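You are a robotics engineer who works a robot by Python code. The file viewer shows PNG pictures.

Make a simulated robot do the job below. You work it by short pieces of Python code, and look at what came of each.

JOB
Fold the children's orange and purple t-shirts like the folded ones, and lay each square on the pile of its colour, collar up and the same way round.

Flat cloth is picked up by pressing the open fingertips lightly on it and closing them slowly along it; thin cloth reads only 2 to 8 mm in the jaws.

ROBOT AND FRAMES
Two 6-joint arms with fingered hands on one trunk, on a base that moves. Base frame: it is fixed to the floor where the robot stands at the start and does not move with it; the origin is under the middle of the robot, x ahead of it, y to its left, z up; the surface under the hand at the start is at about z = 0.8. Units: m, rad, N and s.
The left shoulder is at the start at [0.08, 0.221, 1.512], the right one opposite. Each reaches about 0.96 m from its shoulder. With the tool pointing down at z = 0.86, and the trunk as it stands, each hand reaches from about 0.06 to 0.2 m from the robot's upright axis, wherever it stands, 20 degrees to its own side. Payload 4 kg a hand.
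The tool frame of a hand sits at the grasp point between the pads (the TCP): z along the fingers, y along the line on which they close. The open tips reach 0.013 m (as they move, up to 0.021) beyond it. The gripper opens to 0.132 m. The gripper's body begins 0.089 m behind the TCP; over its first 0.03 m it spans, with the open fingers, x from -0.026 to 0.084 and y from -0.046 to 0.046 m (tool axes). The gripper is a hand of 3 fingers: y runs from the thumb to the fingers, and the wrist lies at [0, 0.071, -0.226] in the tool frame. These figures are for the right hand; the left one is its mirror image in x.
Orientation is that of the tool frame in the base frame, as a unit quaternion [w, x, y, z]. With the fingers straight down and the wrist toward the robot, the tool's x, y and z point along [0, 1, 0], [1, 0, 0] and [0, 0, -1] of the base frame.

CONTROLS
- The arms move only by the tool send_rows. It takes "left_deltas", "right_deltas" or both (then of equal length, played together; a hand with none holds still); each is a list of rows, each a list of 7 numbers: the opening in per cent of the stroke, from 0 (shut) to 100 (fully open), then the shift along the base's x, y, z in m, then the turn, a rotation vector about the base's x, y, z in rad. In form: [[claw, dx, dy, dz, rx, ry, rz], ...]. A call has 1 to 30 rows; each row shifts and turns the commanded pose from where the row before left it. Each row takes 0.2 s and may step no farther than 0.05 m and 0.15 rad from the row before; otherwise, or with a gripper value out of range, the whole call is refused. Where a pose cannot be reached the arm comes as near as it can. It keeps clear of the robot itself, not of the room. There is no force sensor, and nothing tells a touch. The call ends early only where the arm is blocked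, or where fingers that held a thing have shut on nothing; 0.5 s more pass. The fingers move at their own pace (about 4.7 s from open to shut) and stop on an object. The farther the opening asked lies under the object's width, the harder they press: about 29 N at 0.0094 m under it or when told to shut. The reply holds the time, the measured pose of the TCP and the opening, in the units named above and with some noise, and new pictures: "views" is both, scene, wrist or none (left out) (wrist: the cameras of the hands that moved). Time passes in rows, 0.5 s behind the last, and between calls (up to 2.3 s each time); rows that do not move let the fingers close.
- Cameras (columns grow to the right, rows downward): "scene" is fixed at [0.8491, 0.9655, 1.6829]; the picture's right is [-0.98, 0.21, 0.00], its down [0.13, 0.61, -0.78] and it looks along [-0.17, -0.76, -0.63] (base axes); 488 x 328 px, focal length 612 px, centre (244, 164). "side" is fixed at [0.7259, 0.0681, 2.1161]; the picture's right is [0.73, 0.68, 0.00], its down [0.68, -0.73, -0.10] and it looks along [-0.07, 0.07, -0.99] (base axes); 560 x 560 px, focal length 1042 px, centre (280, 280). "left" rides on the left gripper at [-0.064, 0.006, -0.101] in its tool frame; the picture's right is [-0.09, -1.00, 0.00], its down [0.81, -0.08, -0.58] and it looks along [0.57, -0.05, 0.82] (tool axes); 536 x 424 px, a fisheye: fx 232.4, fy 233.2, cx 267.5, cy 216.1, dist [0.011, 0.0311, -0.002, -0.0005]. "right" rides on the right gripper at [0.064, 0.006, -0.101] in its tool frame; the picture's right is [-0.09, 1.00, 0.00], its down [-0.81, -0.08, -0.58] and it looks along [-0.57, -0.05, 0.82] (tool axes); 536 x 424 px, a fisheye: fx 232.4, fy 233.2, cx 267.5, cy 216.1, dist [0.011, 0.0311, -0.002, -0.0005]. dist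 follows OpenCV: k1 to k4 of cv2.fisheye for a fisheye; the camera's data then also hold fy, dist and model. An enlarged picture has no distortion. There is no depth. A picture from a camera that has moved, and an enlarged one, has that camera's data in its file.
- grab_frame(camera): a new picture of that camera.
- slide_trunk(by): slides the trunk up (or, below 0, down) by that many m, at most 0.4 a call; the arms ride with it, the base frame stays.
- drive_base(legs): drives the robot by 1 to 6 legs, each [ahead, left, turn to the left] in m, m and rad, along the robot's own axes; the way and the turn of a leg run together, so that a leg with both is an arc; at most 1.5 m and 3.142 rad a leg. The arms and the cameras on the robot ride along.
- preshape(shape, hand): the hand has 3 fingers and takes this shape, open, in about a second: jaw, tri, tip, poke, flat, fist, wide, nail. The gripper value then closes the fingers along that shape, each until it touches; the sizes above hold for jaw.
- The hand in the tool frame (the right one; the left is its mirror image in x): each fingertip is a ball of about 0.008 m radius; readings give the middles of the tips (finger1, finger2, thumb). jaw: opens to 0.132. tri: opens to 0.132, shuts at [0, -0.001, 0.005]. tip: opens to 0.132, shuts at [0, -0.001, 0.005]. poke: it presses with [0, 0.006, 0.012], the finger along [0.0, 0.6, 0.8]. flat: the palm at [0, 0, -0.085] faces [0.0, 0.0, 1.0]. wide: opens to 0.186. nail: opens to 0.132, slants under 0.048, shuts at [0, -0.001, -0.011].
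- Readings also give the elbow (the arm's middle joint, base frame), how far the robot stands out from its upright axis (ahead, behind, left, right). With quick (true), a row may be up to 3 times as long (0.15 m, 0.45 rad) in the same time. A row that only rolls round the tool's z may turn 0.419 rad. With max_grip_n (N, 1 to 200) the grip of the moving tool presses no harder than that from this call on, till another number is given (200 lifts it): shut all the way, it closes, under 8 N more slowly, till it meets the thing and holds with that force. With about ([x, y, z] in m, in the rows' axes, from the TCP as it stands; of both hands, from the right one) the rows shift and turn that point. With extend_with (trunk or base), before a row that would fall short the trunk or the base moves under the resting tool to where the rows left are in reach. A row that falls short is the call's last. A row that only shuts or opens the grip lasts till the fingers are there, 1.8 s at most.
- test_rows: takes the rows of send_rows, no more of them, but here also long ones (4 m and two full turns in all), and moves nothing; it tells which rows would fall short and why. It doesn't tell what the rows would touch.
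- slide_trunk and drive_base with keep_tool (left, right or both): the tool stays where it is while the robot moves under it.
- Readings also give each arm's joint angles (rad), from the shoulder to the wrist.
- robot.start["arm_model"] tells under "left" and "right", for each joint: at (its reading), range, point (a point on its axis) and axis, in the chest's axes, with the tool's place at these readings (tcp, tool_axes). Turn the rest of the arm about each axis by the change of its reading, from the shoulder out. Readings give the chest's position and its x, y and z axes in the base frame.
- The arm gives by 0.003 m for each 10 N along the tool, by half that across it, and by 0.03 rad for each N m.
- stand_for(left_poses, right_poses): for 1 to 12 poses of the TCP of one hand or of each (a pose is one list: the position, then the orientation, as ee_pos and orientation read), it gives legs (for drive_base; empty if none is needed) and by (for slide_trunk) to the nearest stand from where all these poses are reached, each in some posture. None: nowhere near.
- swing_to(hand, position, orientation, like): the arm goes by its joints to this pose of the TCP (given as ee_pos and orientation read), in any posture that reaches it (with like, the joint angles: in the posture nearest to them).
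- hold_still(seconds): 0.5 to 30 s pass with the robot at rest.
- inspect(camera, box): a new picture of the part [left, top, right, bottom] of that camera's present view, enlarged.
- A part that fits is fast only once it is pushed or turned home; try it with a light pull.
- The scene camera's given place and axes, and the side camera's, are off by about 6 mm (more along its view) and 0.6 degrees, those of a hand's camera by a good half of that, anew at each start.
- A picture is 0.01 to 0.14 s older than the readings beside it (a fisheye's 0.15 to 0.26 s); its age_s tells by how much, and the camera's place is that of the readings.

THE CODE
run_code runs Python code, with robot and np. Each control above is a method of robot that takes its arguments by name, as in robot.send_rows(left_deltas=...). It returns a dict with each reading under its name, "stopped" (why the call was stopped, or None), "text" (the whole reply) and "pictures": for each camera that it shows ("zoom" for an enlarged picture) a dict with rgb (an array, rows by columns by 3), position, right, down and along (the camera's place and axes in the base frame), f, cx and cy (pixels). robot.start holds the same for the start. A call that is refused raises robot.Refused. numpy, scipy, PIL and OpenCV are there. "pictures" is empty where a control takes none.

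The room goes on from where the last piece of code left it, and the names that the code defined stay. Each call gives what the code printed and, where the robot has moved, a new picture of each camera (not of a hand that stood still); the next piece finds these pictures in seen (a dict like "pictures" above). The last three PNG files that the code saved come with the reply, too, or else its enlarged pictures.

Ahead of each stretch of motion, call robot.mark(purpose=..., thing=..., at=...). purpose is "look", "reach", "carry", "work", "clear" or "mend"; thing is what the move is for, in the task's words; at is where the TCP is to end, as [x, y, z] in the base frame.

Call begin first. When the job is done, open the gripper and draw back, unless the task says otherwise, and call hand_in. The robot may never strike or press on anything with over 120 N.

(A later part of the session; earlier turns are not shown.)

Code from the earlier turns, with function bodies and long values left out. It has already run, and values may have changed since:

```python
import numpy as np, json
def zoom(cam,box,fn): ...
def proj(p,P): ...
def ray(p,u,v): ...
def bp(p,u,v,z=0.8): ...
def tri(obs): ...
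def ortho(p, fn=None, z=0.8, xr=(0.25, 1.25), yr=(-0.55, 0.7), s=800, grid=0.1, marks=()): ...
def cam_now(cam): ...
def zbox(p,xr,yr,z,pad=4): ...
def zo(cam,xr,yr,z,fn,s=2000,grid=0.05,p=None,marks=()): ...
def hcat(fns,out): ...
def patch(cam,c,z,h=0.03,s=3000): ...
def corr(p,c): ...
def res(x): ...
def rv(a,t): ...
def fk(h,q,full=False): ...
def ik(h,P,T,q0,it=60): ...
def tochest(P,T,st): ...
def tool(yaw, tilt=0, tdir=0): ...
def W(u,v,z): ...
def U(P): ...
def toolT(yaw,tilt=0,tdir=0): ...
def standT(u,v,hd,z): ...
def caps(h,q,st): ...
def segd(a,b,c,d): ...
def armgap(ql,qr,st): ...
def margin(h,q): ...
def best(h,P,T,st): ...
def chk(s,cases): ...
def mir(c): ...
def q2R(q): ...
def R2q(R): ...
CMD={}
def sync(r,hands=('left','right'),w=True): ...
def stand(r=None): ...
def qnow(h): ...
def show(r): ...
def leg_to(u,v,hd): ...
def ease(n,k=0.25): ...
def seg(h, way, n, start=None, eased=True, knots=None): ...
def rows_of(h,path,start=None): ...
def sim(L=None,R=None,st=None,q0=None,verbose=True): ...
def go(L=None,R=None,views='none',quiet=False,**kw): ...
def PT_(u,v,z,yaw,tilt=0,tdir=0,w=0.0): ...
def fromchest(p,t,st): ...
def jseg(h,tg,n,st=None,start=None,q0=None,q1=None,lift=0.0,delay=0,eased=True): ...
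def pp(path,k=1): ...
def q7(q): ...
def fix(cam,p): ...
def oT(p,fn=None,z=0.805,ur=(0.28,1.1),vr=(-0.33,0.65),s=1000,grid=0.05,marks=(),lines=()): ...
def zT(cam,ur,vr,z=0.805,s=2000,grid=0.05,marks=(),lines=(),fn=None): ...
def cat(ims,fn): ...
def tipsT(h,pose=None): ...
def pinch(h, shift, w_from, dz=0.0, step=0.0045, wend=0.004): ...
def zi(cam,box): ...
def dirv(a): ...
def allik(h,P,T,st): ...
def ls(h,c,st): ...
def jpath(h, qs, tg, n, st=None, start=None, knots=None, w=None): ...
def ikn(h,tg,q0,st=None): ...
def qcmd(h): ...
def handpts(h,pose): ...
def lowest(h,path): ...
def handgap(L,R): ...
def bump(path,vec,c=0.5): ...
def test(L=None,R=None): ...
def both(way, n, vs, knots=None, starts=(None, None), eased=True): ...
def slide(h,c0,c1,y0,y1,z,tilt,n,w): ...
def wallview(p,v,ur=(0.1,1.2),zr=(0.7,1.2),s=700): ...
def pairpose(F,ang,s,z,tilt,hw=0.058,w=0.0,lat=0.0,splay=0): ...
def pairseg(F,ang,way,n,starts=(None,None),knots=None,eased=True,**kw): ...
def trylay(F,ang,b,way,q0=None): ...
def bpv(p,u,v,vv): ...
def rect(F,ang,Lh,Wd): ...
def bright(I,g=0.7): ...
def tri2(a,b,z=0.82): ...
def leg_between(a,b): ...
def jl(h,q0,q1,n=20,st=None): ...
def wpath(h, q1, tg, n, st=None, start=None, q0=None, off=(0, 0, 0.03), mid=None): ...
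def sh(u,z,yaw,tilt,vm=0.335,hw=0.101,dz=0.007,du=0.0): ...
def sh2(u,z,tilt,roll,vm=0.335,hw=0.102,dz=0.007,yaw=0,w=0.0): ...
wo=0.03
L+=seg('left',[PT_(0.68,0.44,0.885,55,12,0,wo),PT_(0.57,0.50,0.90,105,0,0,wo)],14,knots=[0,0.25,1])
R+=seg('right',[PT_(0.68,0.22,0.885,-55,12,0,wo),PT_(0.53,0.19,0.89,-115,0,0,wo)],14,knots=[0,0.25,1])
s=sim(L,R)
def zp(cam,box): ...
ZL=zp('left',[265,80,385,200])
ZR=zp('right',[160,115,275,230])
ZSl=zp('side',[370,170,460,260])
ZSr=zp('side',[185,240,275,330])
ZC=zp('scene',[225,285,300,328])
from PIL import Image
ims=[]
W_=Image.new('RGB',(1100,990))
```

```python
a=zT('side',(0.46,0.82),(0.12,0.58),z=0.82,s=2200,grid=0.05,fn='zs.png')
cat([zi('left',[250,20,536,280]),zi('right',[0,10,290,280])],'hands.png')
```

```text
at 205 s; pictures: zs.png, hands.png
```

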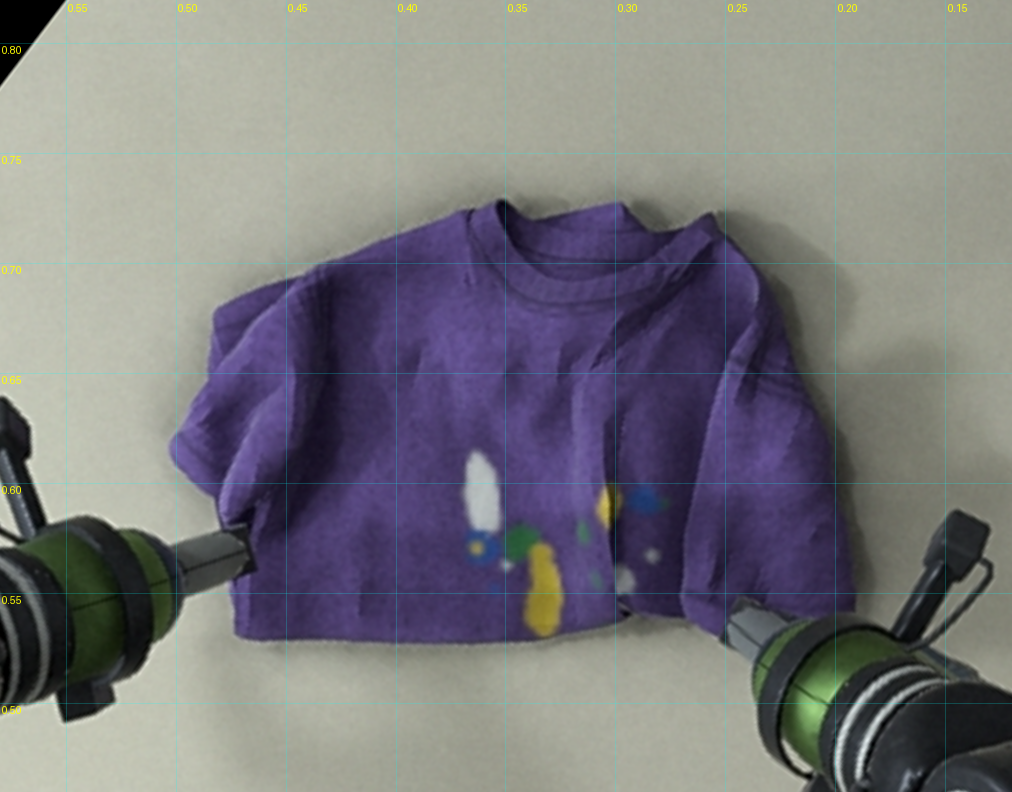

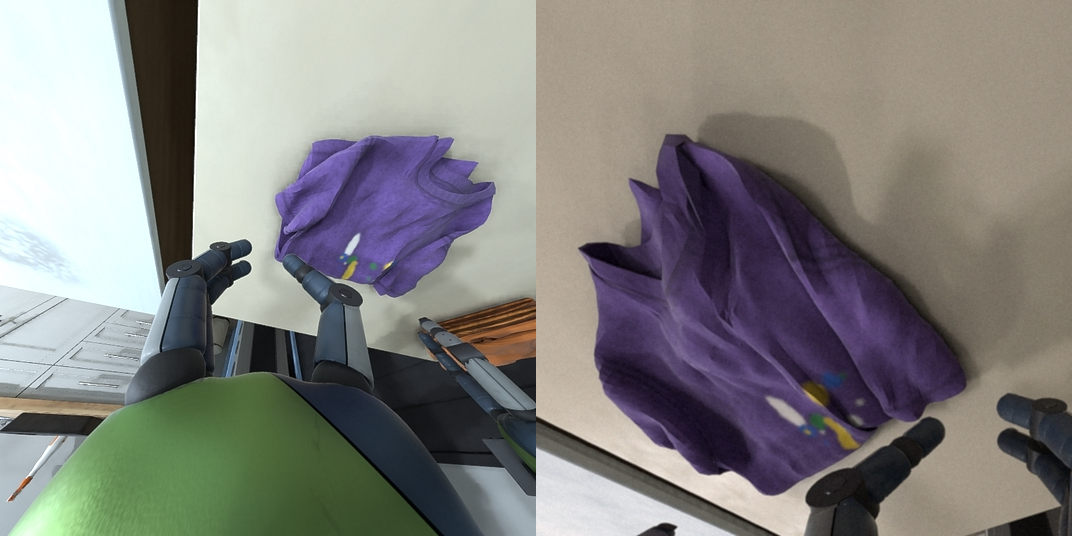

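```python
zl=zp('left',[270,80,390,200]); zr=zp('right',[160,110,280,230])
cat([bright(Image.fromarray(zl['rgb'])) if False else Image.fromarray(zl['rgb']),Image.fromarray(np.clip(zr['rgb']*1.7,0,255).astype('uint8'))],'hands.png')
a=zT('side',(0.55,0.72),(0.40,0.55),z=0.825,s=3500,grid=0.025)
b=zT('side',(0.50,0.70),(0.16,0.33),z=0.825,s=3500,grid=0.025)
cat([Image.fromarray(np.clip(np.array(a)*1.4,0,255).astype('uint8')),Image.fromarray(np.clip(np.array(b)*1.4,0,255).astype('uint8'))],'zs.png')
```

```text
at 205 s; pictures: hands.png, zs.png
```

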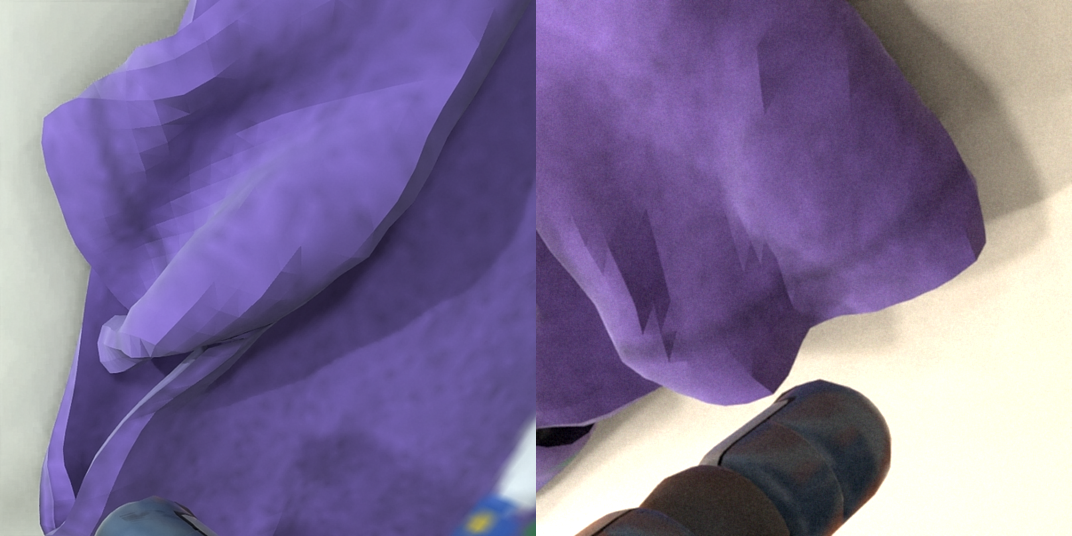

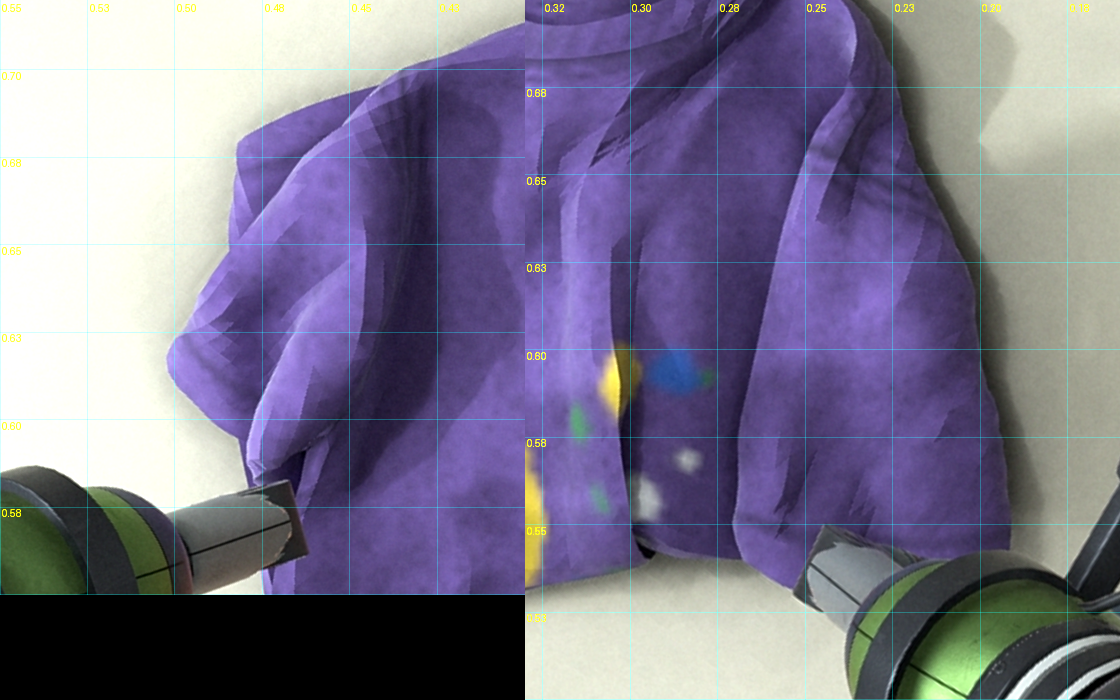

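```python
ps=fix('side',cam_now('side'))
def sideobs(u,v,z=0.825):
    uv=proj(ps,W(u,v,z)[None])[0]; return (ps,uv[0],uv[1])
# left
for name,(a,b),(u,v) in [('tip',(108,350),(0.583,0.476)),('underarm',(45,120),(0.618,0.502)),('ridge-meets-lobe',(265,327),(0.597,0.456))]:
    X,e=tri([(zl,a,b),sideobs(u,v)]); print(name,U(X),np.round(e,4))
for (a,b) in [(200,355),(150,400),(105,450),(85,480),(60,420),(80,330)]:
    print((a,b),[np.round(U(bp(zl,a,b,z))[:2],3).tolist() for z in (0.81,0.82,0.83)])
print('lobe inner edge')
for (a,b) in [(160,355),(270,322),(370,245),(430,150)]:
    print((a,b),[np.round(U(bp(zl,a,b,z))[:2],3).tolist() for z in (0.82,0.83,0.84)])
print('right')
for (a,b) in [(775-536,393),(715-536,405),(620-536,352),(810-536,325),(985-536,250),(680-536,230),(600-536,270)]:
    print((a,b),[np.round(U(bp(zr,a,b,z))[:2],3).tolist() for z in (0.805,0.815,0.825,0.835)])
print(U(zl['position']),U(zr['position']))
zl2=zp('left',[410,170,510,270]); zr2=zp('right',[0,90,90,180])
cat([Image.fromarray(zl2['rgb']),Image.fromarray(np.clip(zr2['rgb']*1.9,0,255).astype('uint8'))],'hands.png')
```

```text
tip [0.5819 0.4772 0.8207] [0.0008 0.0008]
underarm [0.6166 0.5065 0.805 ] [0.0003 0.0003]
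ridge-meets-lobe [0.5991 0.4537 0.8356] [0.0013 0.0013]
(200, 355) [[0.585, 0.454], [0.587, 0.458], [0.589, 0.461]]
(150, 400) [[0.571, 0.46], [0.574, 0.463], [0.577, 0.466]]
(105, 450) [[0.555, 0.465], [0.559, 0.468], [0.562, 0.471]]
(85, 480) [[0.545, 0.466], [0.549, 0.469], [0.554, 0.472]]
(60, 420) [[0.558, 0.479], [0.562, 0.481], [0.565, 0.483]]
(80, 330) [[0.58, 0.483], [0.583, 0.485], [0.585, 0.487]]
lobe inner edge
(160, 355) [[0.584, 0.466], [0.586, 0.469], [0.589, 0.472]]
(270, 322) [[0.599, 0.447], [0.601, 0.451], [0.602, 0.455]]
(370, 245) [[0.62, 0.436], [0.621, 0.44], [0.621, 0.445]]
(430, 150) [[0.639, 0.435], [0.638, 0.44], [0.638, 0.445]]
right
(239, 393) [[0.521, 0.262], [0.525, 0.257], [0.528, 0.251], [0.531, 0.246]]
(179, 405) [[0.526, 0.277], [0.529, 0.271], [0.532, 0.264], [0.535, 0.258]]
(84, 352) [[0.548, 0.287], [0.55, 0.28], [0.552, 0.273], [0.554, 0.266]]
(274, 325) [[0.531, 0.244], [0.534, 0.24], [0.537, 0.235], [0.54, 0.231]]
(449, 250) [[0.526, 0.201], [0.529, 0.199], [0.532, 0.196], [0.535, 0.194]]
(144, 230) [[0.563, 0.255], [0.564, 0.25], [0.565, 0.244], [0.566, 0.239]]
(64, 270) [[0.565, 0.276], [0.566, 0.27], [0.567, 0.263], [0.568, 0.257]]
[0.6289 0.5213 1.0011] [0.5839 0.1581 0.9926]
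at 205 s; pictures: hands.png
```

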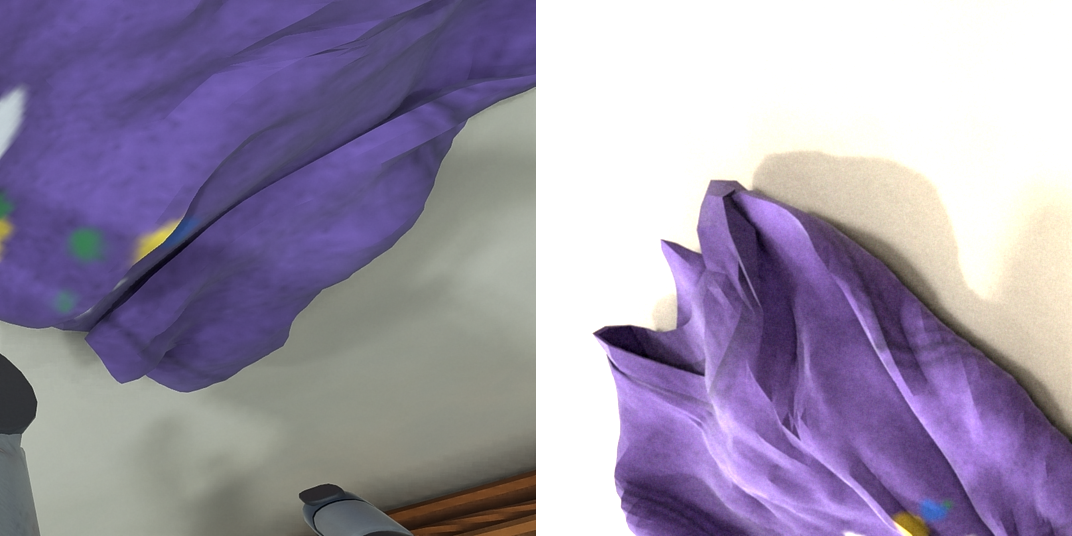

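```python
L=seg('left',[PT_(0.592,0.473,0.868,85,0,0,0.03)],5)
R=seg('right',[PT_(0.537,0.255,0.868,-75,0,0,0.03)],6)
s=sim(L,R); ok=test(L,R)
if s['ok'] and ok:
    robot.mark(purpose='reach',thing='purple t-shirt cuffs',at=W(0.592,0.473,0.868).tolist())
    r=go(L,R)
    def boxaround(cam,P,half=55):
        p=cam_now(cam); uv=proj(p,np.array(P)[None])[0]; return [int(uv[0]-half),int(uv[1]-half),int(uv[0]+half),int(uv[1]+half)]
    zl3=zp('left',boxaround('left',W(0.595,0.475,0.825),65)); zr3=zp('right',boxaround('right',W(0.545,0.245,0.82),70))
    cat([Image.fromarray(zl3['rgb']),Image.fromarray(np.clip(zr3['rgb']*1.7,0,255).astype('uint8'))],'hands.png')
```

```text
rows 6 step 0.014 turn 0.140 err {'left': np.float64(0.0), 'right': np.float64(0.0)} margin {'left': np.float64(0.41), 'right': np.float64(0.36)} jump {'left': np.float64(0.08), 'right': np.float64(0.11)} gap 0.129@5 low 0.945 q {'left': [0.03, 0.27, 1.14, -2.45, 1.53, -1.76], 'right': [-0.23, 0.18, 1.27, -2.44, 1.51, -1.67]}
every row is in reach
t 207.6 stopped None base [0.1055, 0.2938, -0.199] chest z 1.5316
  left uvz [0.5917 0.4719 0.8678] err [-0.0003 -0.0011 -0.0002] rot 0.007 w 0.0308 q [ 0.03  0.25  1.18 -2.45  1.54 -1.75] tips [[-0.0121, 0.022, 0.0042], [0.0128, 0.0227, 0.0046], [-0.0002, -0.0244, 0.0039]]
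  right uvz [0.5363 0.2547 0.8683] err [-0.0007 -0.0003  0.0003] rot 0.003 w 0.03 q [-0.23  0.16  1.31 -2.44  1.51 -1.66] tips [[0.0118, 0.0229, 0.0056], [-0.0126, 0.0224, 0.0053], [-0.0001, -0.0254, 0.0042]]
at 208 s; pictures: scene, right, left, side, hands.png
```

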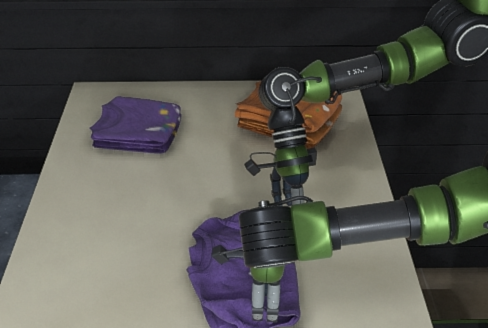

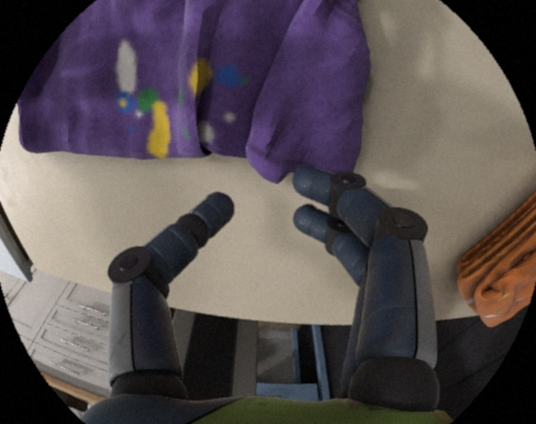

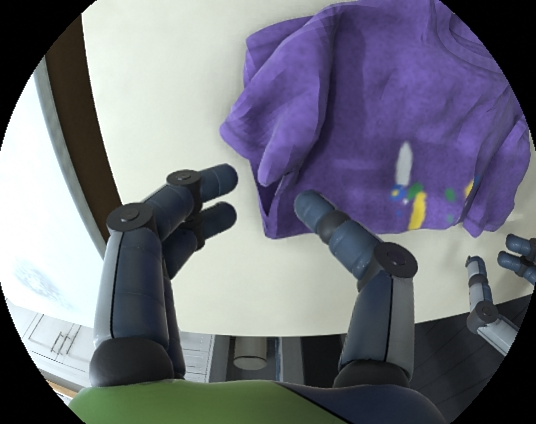

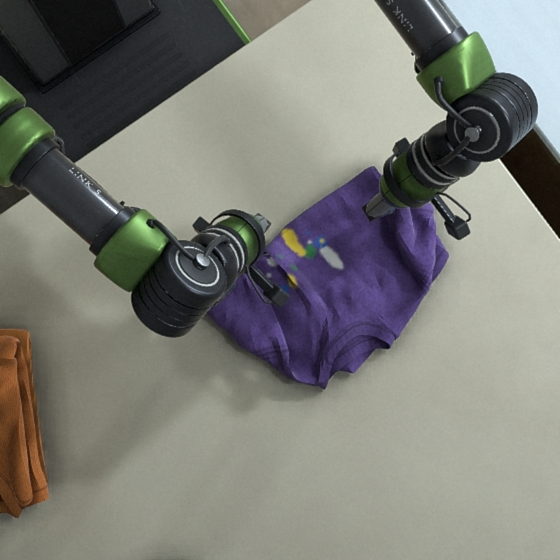

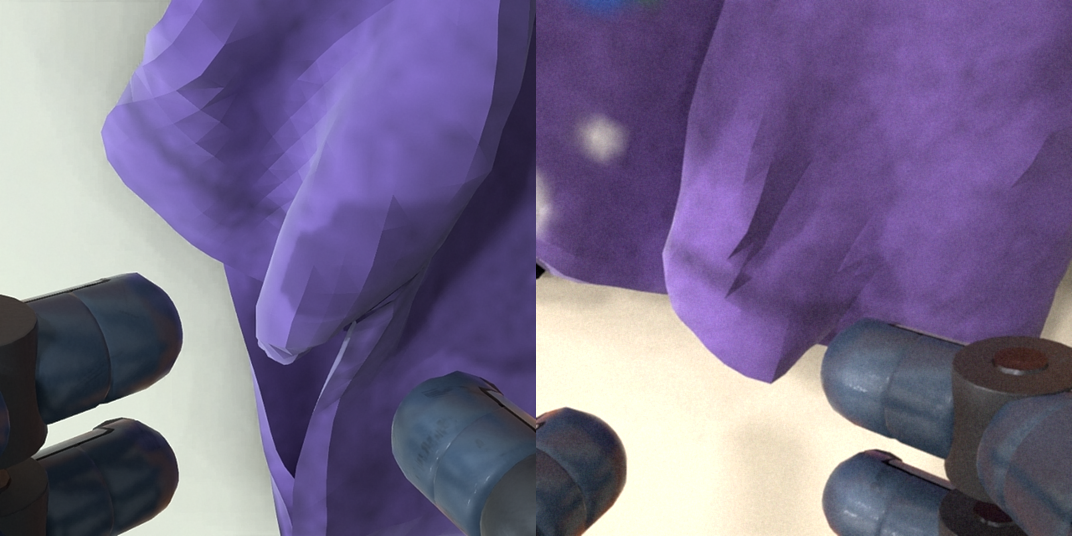

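```python
for name,o in [('L tip',[(zl,112,372),(zl3,290,364)]),('L underarm',[(zl,44,119),(zl3,103,122)]),('L lobe facet',[(zl,302,247),(zl3,394,197)]),('L ridge fork',[(zl,208,347),(zl3,355,322)]),('L ridge V',[(zl,78,492),(zl3,294,476)]),('L lobe top',[(zl,240,133),(zl3,335,65)]),
  ('R corner',[(zr,239,393),(zr3,772-536,382)]),('R facet',[(zr,132,360),(zr3,726-536,297)]),('R facet2',[(zr,110,333),(zr3,731-536,258)]),('R facet3',[(zr,110,208),(zr3,766-536,114)]),('R valley',[(zr,228,262),(zr3,838-536,275)]),('R left',[(zr,86,355),(zr3,672-536,312)])]:
    X,e=tri(o); print(name,U(X),np.round(e,4))
for (a,b) in [(257,340),(270,250),(290,180),(360,310),(420,265),(480,185)]:
    print((a,b),[np.round(U(bp(zl3,a,b,z))[:2],3).tolist() for z in (0.82,0.83,0.84)])
```

```text
L tip [0.574  0.472  0.8122] [0.0004 0.0004]
L underarm [0.6167 0.5067 0.799 ] [0.0007 0.0007]
L lobe facet [0.6162 0.4565 0.8398] [0.0002 0.0002]
L ridge fork [0.5917 0.4605 0.8308] [0. 0.]
L ridge V [0.5457 0.4694 0.8152] [0.0023 0.0023]
L lobe top [0.6277 0.4643 0.7964] [0.0009 0.0009]
R corner [0.5308 0.2476 0.8313] [0.0007 0.0007]
R facet [0.5478 0.2595 0.8341] [0.0004 0.0004]
R facet2 [0.5543 0.2598 0.8329] [0.0007 0.0007]
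R facet3 [0.5723 0.2567 0.8056] [0.0025 0.0025]
R valley [0.5507 0.2375 0.8187] [0. 0.]
R left [0.5491 0.2674 0.8364] [0.0042 0.0042]
(257, 340) [[0.583, 0.478], [0.588, 0.478], [0.593, 0.477]]
(270, 250) [[0.601, 0.475], [0.604, 0.475], [0.608, 0.475]]
(290, 180) [[0.613, 0.472], [0.616, 0.472], [0.619, 0.472]]
(360, 310) [[0.589, 0.459], [0.594, 0.46], [0.598, 0.461]]
(420, 265) [[0.598, 0.448], [0.602, 0.45], [0.606, 0.452]]
(480, 185) [[0.612, 0.439], [0.615, 0.442], [0.618, 0.444]]
at 208 s; pictures: none, as the robot has not moved
```

```python
L=seg('left',[PT_(0.604,0.481,0.85,85,0,0,0.03),PT_(0.604,0.481,0.833,85,0,0,0.03)],5)
R=seg('right',[PT_(0.542,0.257,0.85,-75,0,0,0.03),PT_(0.542,0.257,0.833,-75,0,0,0.03)],5)
robot.mark(purpose='reach',thing='purple t-shirt cuffs',at=W(0.604,0.474,0.833).tolist())
sv=dict(CMD); CMD['left']=L[-1]; CMD['right']=R[-1]
L+=pinch('left',-0.6*dirv(85),0.03); R+=pinch('right',-0.4*dirv(-75),0.03); CMD.update(sv)
s=sim(L,R)
r=go(L,R)
zl4=zp('left',[200,120,340,260]); zr4=zp('right',[200,120,340,260])
cat([Image.fromarray(zl4['rgb']),Image.fromarray(np.clip(zr4['rgb']*1.7,0,255).astype('uint8'))],'hands.png')
```

```text
rows 12 step 0.010 turn 0.000 err {'left': np.float64(0.0001), 'right': np.float64(0.0002)} margin {'left': np.float64(0.41), 'right': np.float64(0.42)} jump {'left': np.float64(0.08), 'right': np.float64(0.06)} gap 0.124@10 low 0.910 q {'left': [0.03, 0.35, 0.92, -2.44, 1.42, -1.85], 'right': [-0.24, 0.23, 1.1, -2.43, 1.4, -1.74]}
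t 210.7 stopped None base [0.1055, 0.2938, -0.199] chest z 1.5316
  left uvz [0.6034 0.4727 0.8328] err [ 0.0001 -0.0005 -0.0002] rot 0.007 w 0.0 q [ 0.03  0.33  0.97 -2.44  1.43 -1.84] tips [[-0.0122, 0.0034, 0.0058], [0.0117, 0.0039, 0.0065], [-0.0005, -0.0035, 0.0037]]
  right uvz [0.54   0.262  0.8334] err [-0.0006 -0.      0.0004] rot 0.003 w 0.0 q [-0.25  0.2   1.15 -2.43  1.41 -1.73] tips [[0.0114, 0.0058, 0.0068], [-0.0119, 0.005, 0.007], [-0.0002, -0.0069, 0.0052]]
at 211 s; pictures: scene, right, left, side, hands.png
```

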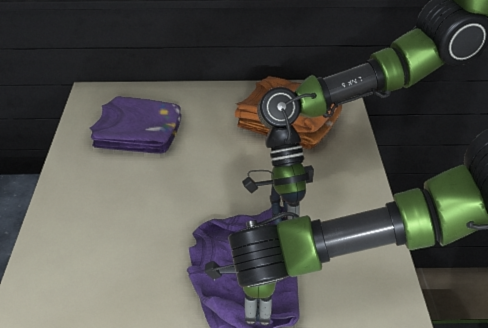

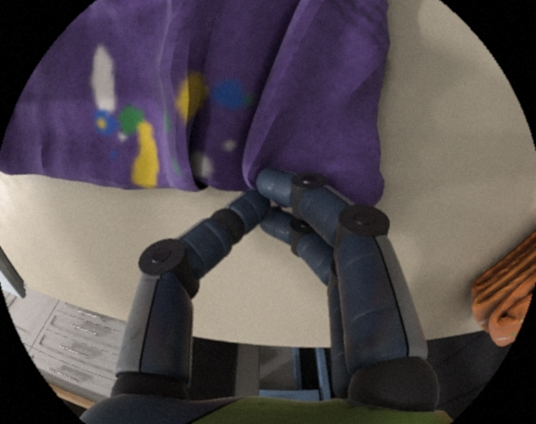

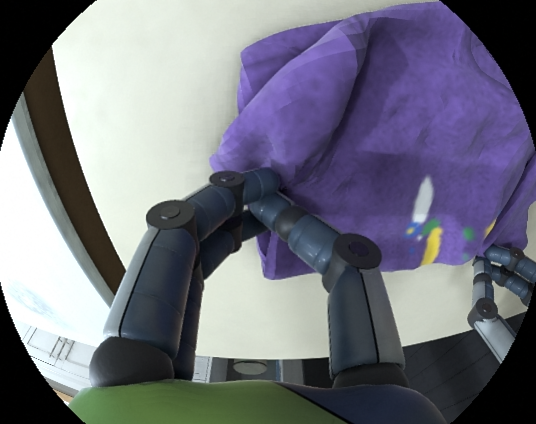

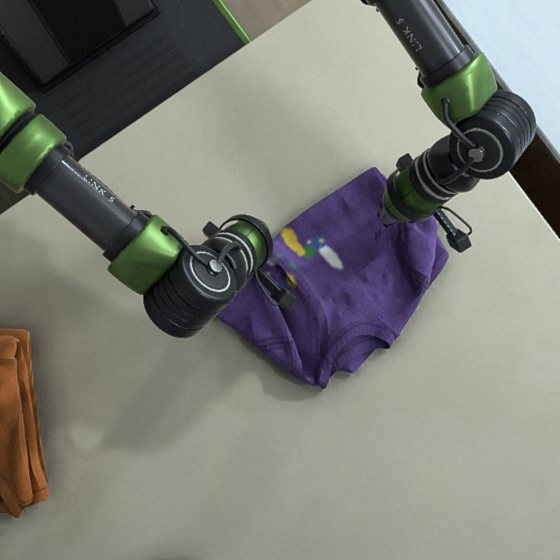

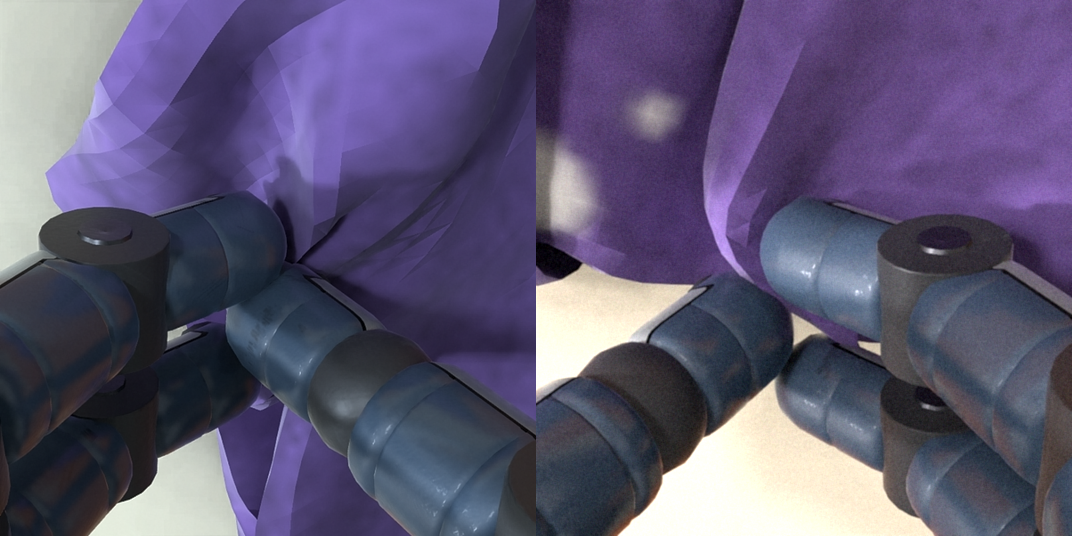

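```python
L=seg('left',[PT_(0.6034,0.4732,0.858,85,0,0,0.0)],3)
R=seg('right',[PT_(0.5406,0.262,0.858,-75,0,0,0.0)],3)
robot.mark(purpose='carry',thing='purple t-shirt',at=W(0.6034,0.4732,0.858).tolist())
r=go(L,R)
zl4=zp('left',[200,120,340,260]); zr4=zp('right',[200,120,340,260])
cat([Image.fromarray(zl4['rgb']),Image.fromarray(np.clip(zr4['rgb']*1.7,0,255).astype('uint8'))],'hands.png')
```

```text
t 212.5 stopped None base [0.1055, 0.2938, -0.199] chest z 1.5316
  left uvz [0.6026 0.4722 0.8577] err [-0.0008 -0.001  -0.0003] rot 0.007 w 0.0 q [ 0.03  0.3   1.09 -2.44  1.5  -1.78] tips [[-0.0128, 0.0005, 0.0043], [0.0119, 0.0012, 0.005], [0.0, 0.0015, 0.0021]]
  right uvz [0.5395 0.2617 0.8582] err [-0.0011 -0.0003  0.0002] rot 0.003 w 0.0 q [-0.25  0.18  1.25 -2.44  1.48 -1.68] tips [[0.0115, 0.0048, 0.0057], [-0.0119, -0.001, 0.0044], [0.0, -0.0019, 0.0015]]
at 213 s; pictures: scene, right, left, side, hands.png
```

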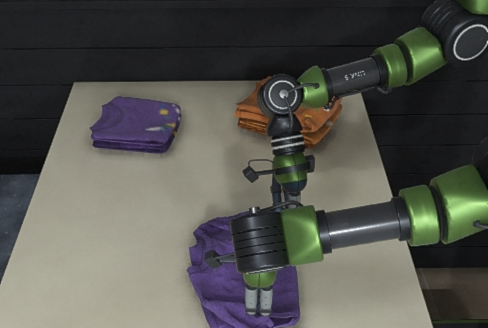

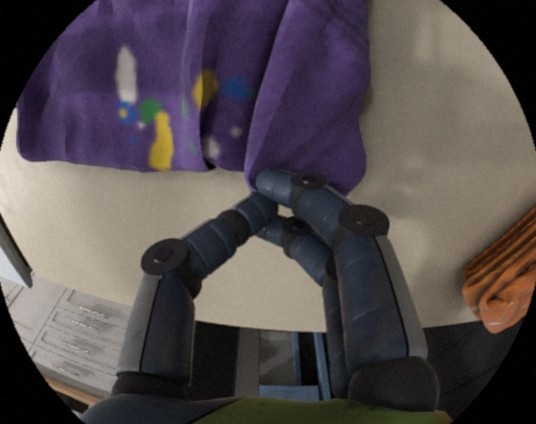

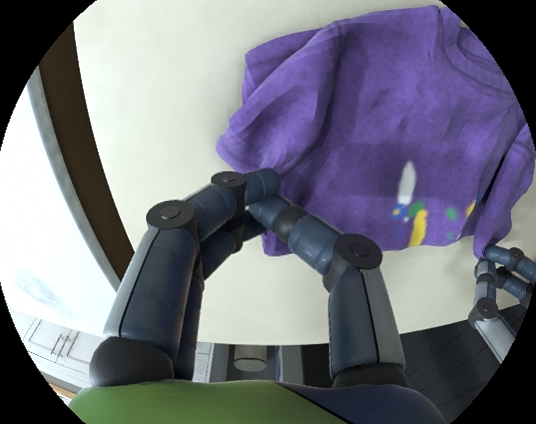

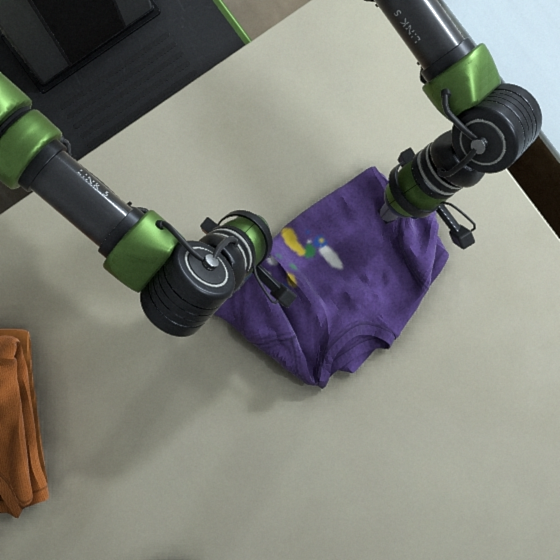

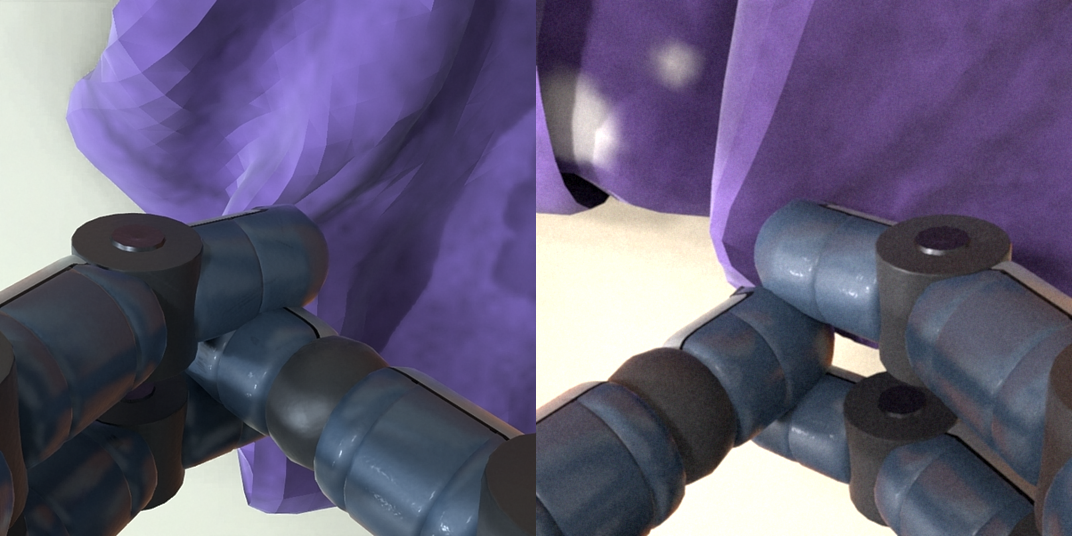

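```python
L=seg('left',[PT_(0.604,0.482,0.858,85,0,0,0.034)],6)
robot.mark(purpose='mend',thing='purple t-shirt left cuff',at=W(0.604,0.482,0.858).tolist())
r=go(L,None)
zl5=zp('left',[200,100,340,240]); zr5=zp('left',[450,210,536,296])
cat([Image.fromarray(zl5['rgb']),Image.fromarray(np.clip(zr5['rgb']*1.2,0,255).astype('uint8'))],'hands.png')
oT(zl5,'zs.png',z=0.825,ur=(0.56,0.66),vr=(0.42,0.53),s=6000,grid=0.01)
```

```text
t 215.2 stopped None base [0.1055, 0.2938, -0.199] chest z 1.5316
  left uvz [0.6035 0.4813 0.8578] err [-0.0005 -0.0007 -0.0002] rot 0.007 w 0.0348 q [ 0.05  0.3   1.09 -2.45  1.51 -1.8 ] tips [[-0.0123, 0.0248, 0.004], [0.0117, 0.0249, 0.0052], [-0.0006, -0.0274, 0.0037]]
  right uvz [0.5395 0.2618 0.8581] err [-0.0011 -0.0002  0.0001] rot 0.003 w 0.0 q [-0.25  0.18  1.25 -2.44  1.48 -1.68] tips [[0.0115, 0.0048, 0.0057], [-0.0119, -0.001, 0.0044], [0.0, -0.0019, 0.0015]]
at 215 s; pictures: scene, left, side, hands.png, zs.png
```

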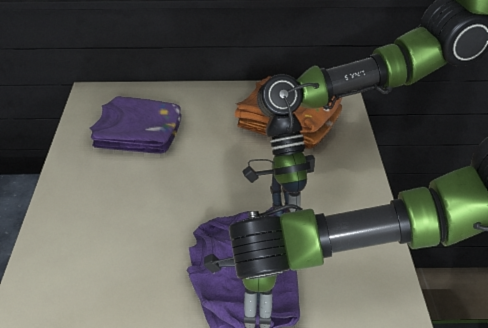

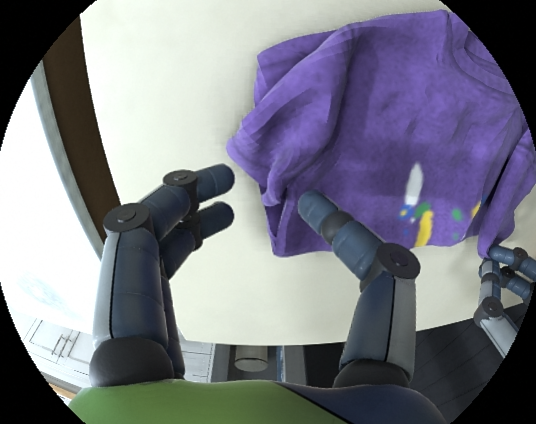

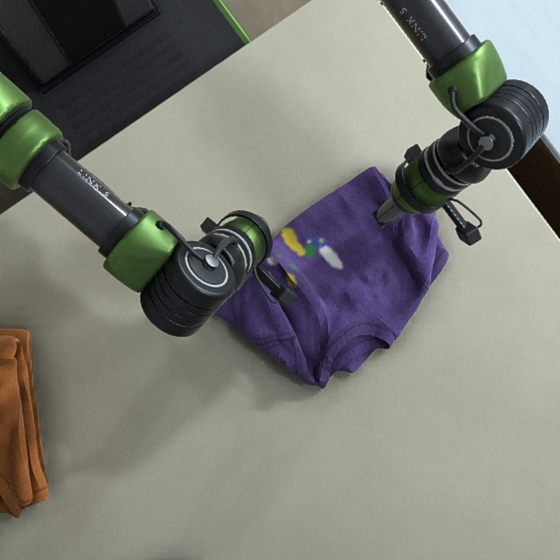

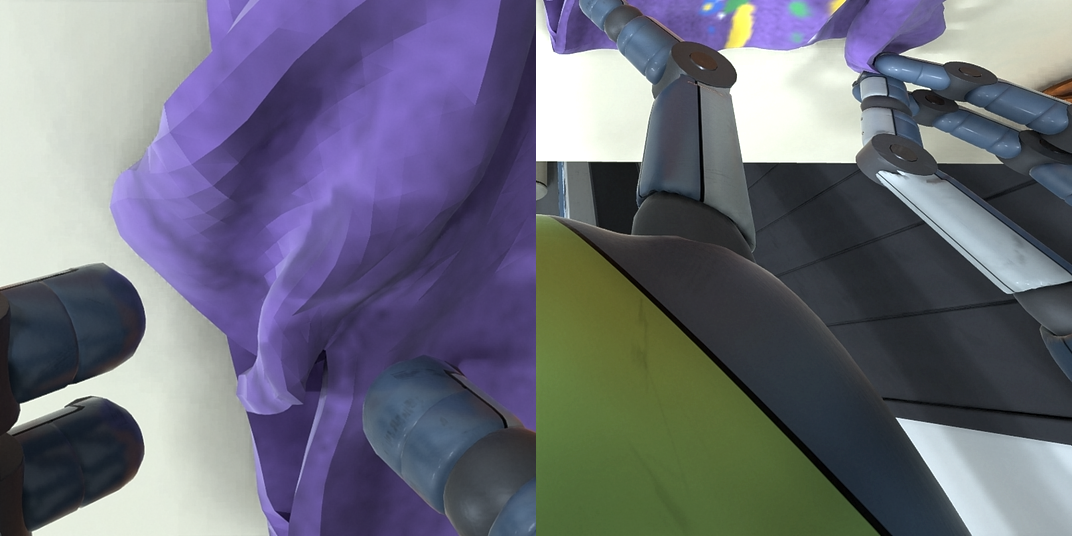

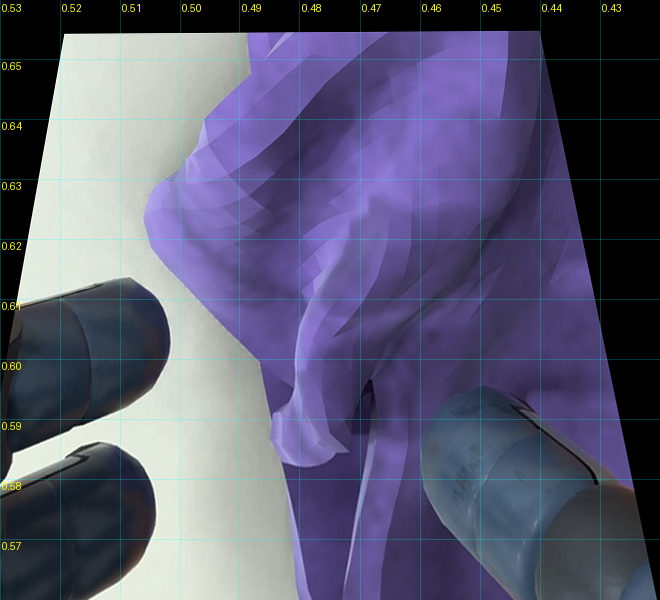

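```python
L=seg('left',[PT_(0.597,0.486,0.842,87,4,-93,0.031),PT_(0.597,0.486,0.8235,87,4,-93,0.031)],5)
robot.mark(purpose='mend',thing='purple t-shirt left cuff',at=W(0.597,0.474,0.8235).tolist())
sv=dict(CMD); CMD['left']=L[-1]
L+=pinch('left',-0.8*dirv(87),0.031); CMD.update(sv)
r=go(L,None)
zl4=zp('left',[200,120,340,260])
Image.fromarray(zl4['rgb']).save('hands.png')
```

```text
t 218.1 stopped None base [0.1055, 0.2938, -0.199] chest z 1.5316
  left uvz [0.5965 0.4747 0.8234] err [ 0.0001 -0.0005 -0.0001] rot 0.006 w 0.0105 q [ 0.07  0.33  0.92 -2.37  1.42 -1.88] tips [[-0.0125, 0.0069, 0.0021], [0.0125, 0.0069, 0.002], [0.0004, -0.0044, -0.0013]]
  right uvz [0.5394 0.2619 0.8582] err [-0.0012 -0.0001  0.0002] rot 0.003 w 0.0 q [-0.25  0.18  1.25 -2.44  1.48 -1.68] tips [[0.0115, 0.0048, 0.0057], [-0.0119, -0.001, 0.0044], [0.0, -0.0019, 0.0015]]
at 218 s; pictures: scene, left, side, hands.png
```

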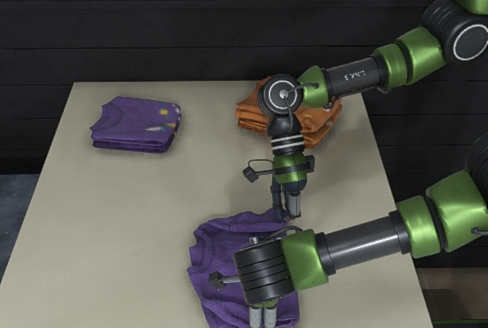

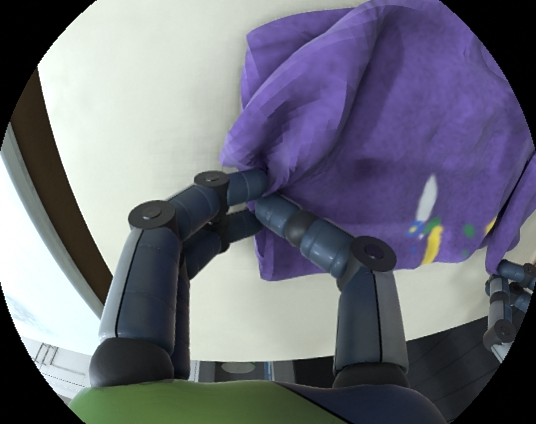

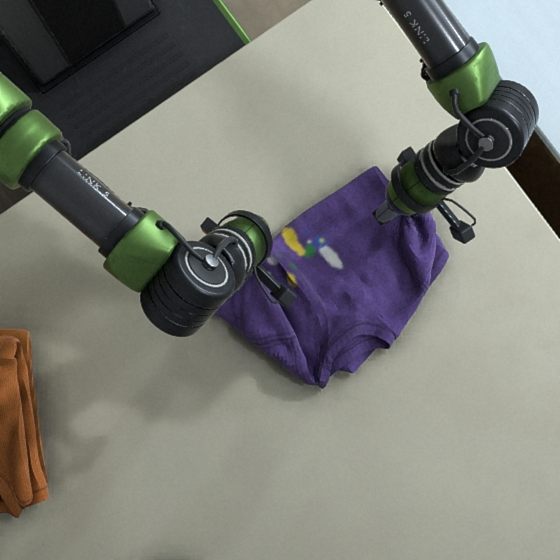

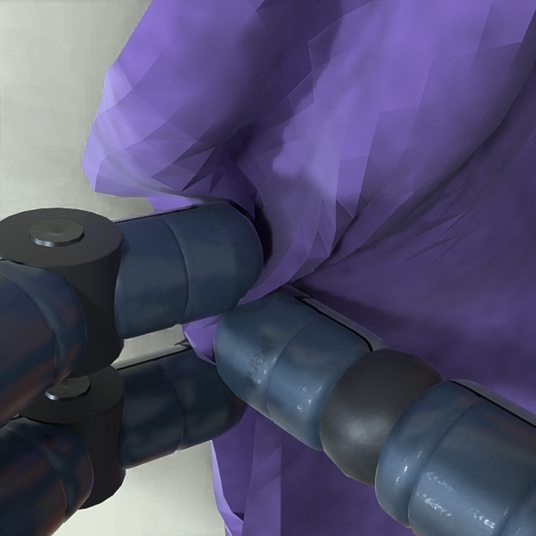

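```python
L=seg('left',[PT_(0.600,0.485,0.86,87,4,-93,0.0),PT_(0.61,0.515,0.90,80,6,-90,0.0)],8)
R=seg('right',[PT_(0.56,0.22,0.885,-75,3,90,0.0),PT_(0.60,0.155,0.90,-70,6,90,0.0)],8)
s=sim(L,R); ok=test(L,R)
if s['ok'] and ok:
    robot.mark(purpose='carry',thing='purple t-shirt',at=W(0.61,0.515,0.90).tolist())
    r=go(L,R)
    zT('side',(0.46,0.82),(0.08,0.60),z=0.83,s=1900,grid=0.05,fn='zs.png')
```

```text
rows 8 step 0.020 turn 0.034 err {'left': np.float64(0.0002), 'right': np.float64(0.0002)} margin {'left': np.float64(0.3), 'right': np.float64(0.26)} jump {'left': np.float64(0.06), 'right': np.float64(0.05)} gap 0.143@0 low 0.906 q {'left': [0.16, 0.35, 1.1, -2.38, 1.71, -1.9], 'right': [0.04, 0.34, 1.12, -2.39, 1.74, -1.95]}
every row is in reach
t 220.2 stopped None base [0.1055, 0.2938, -0.199] chest z 1.5316
  left uvz [0.6102 0.515  0.8995] err [ 0.0002 -0.     -0.0005] rot 0.005 w 0.0103 q [ 0.16  0.33  1.14 -2.38  1.72 -1.9 ] tips [[-0.0125, 0.0069, 0.0021], [0.0125, 0.0069, 0.002], [0.0003, -0.003, -0.0011]]
  right uvz [0.5986 0.1549 0.9004] err [-0.0014 -0.0001  0.0004] rot 0.003 w 0.0 q [ 0.04  0.32  1.17 -2.39  1.76 -1.94] tips [[0.0115, 0.0048, 0.0057], [-0.0119, -0.001, 0.0044], [0.0, -0.0019, 0.0015]]
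at 220 s; pictures: scene, right, left, side, zs.png
```

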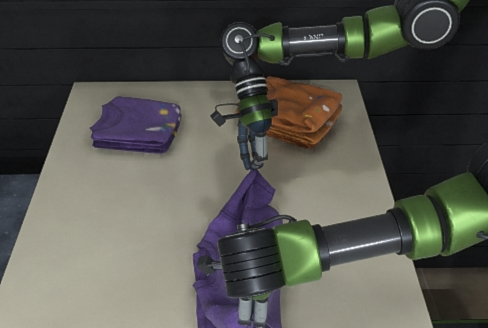

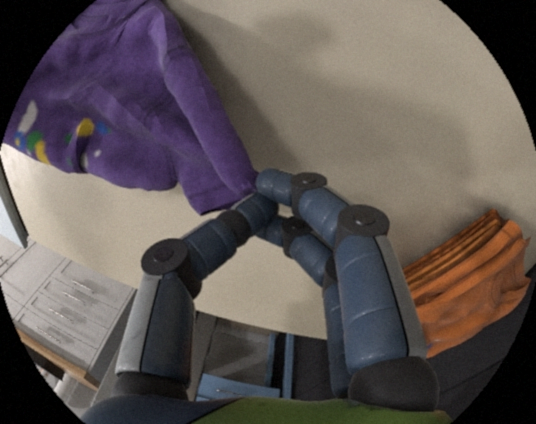

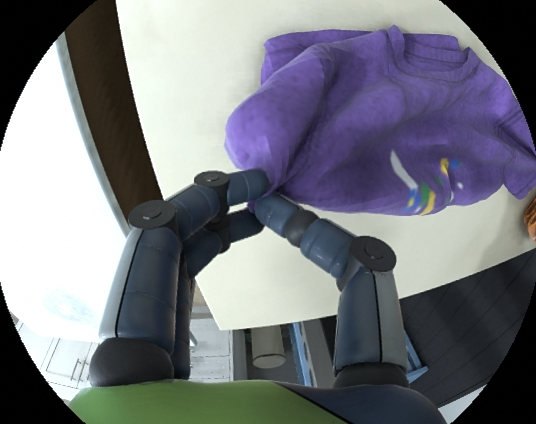

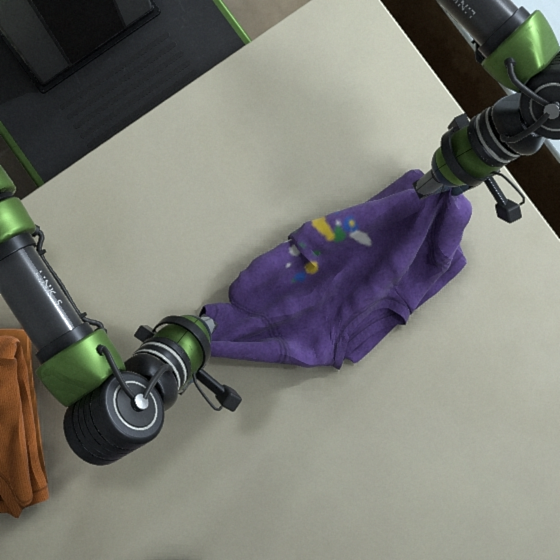

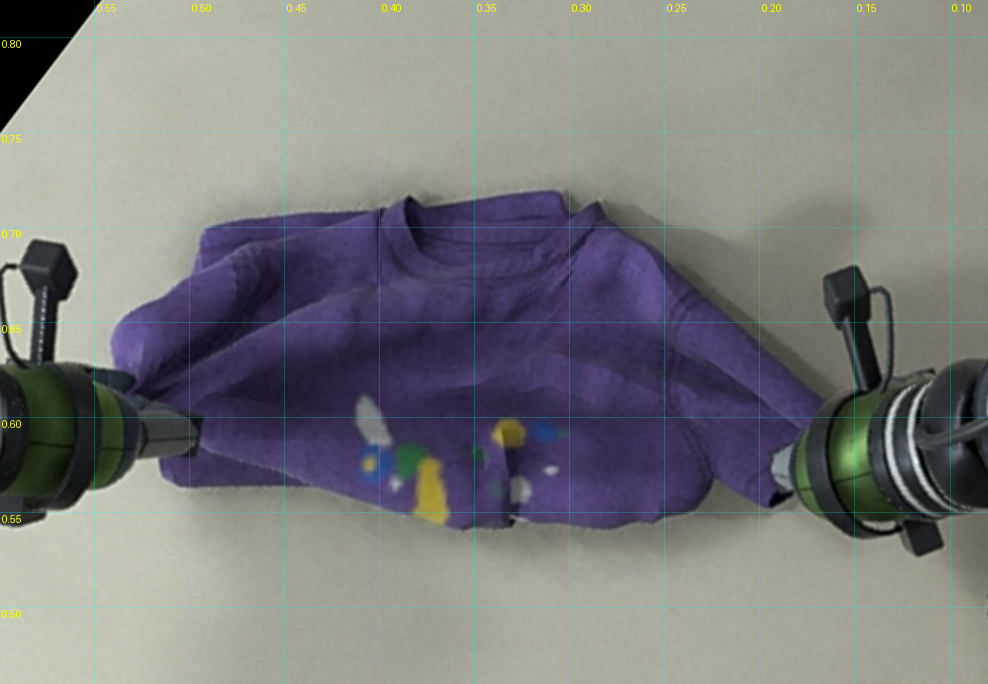

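```python
a=zi('left',[210,90,360,240]); b=zi('right',[170,110,320,260]); 
pr=cam_now('right'); uv=proj(pr,W(0.61,0.50,0.89)[None])[0]; print(uv)
ps=fix('scene',cam_now('scene')); print(proj(ps,W(0.61,0.515,0.89)[None]))
ps=fix('side',cam_now('side')); uv=proj(ps,W(0.61,0.51,0.88)[None])[0]
c=zi('side',[int(uv[0]-55),int(uv[1]-45),int(uv[0]+55),int(uv[1]+65)])
cat([a,Image.fromarray(np.clip(np.array(b)*1.7,0,255).astype('uint8')),Image.fromarray(np.clip(np.array(c)*1.4,0,255).astype('uint8'))],'hands.png')
```

```text
[-41.0408 109.8914]
[[255.422  314.7594]]
at 221 s; pictures: hands.png
```

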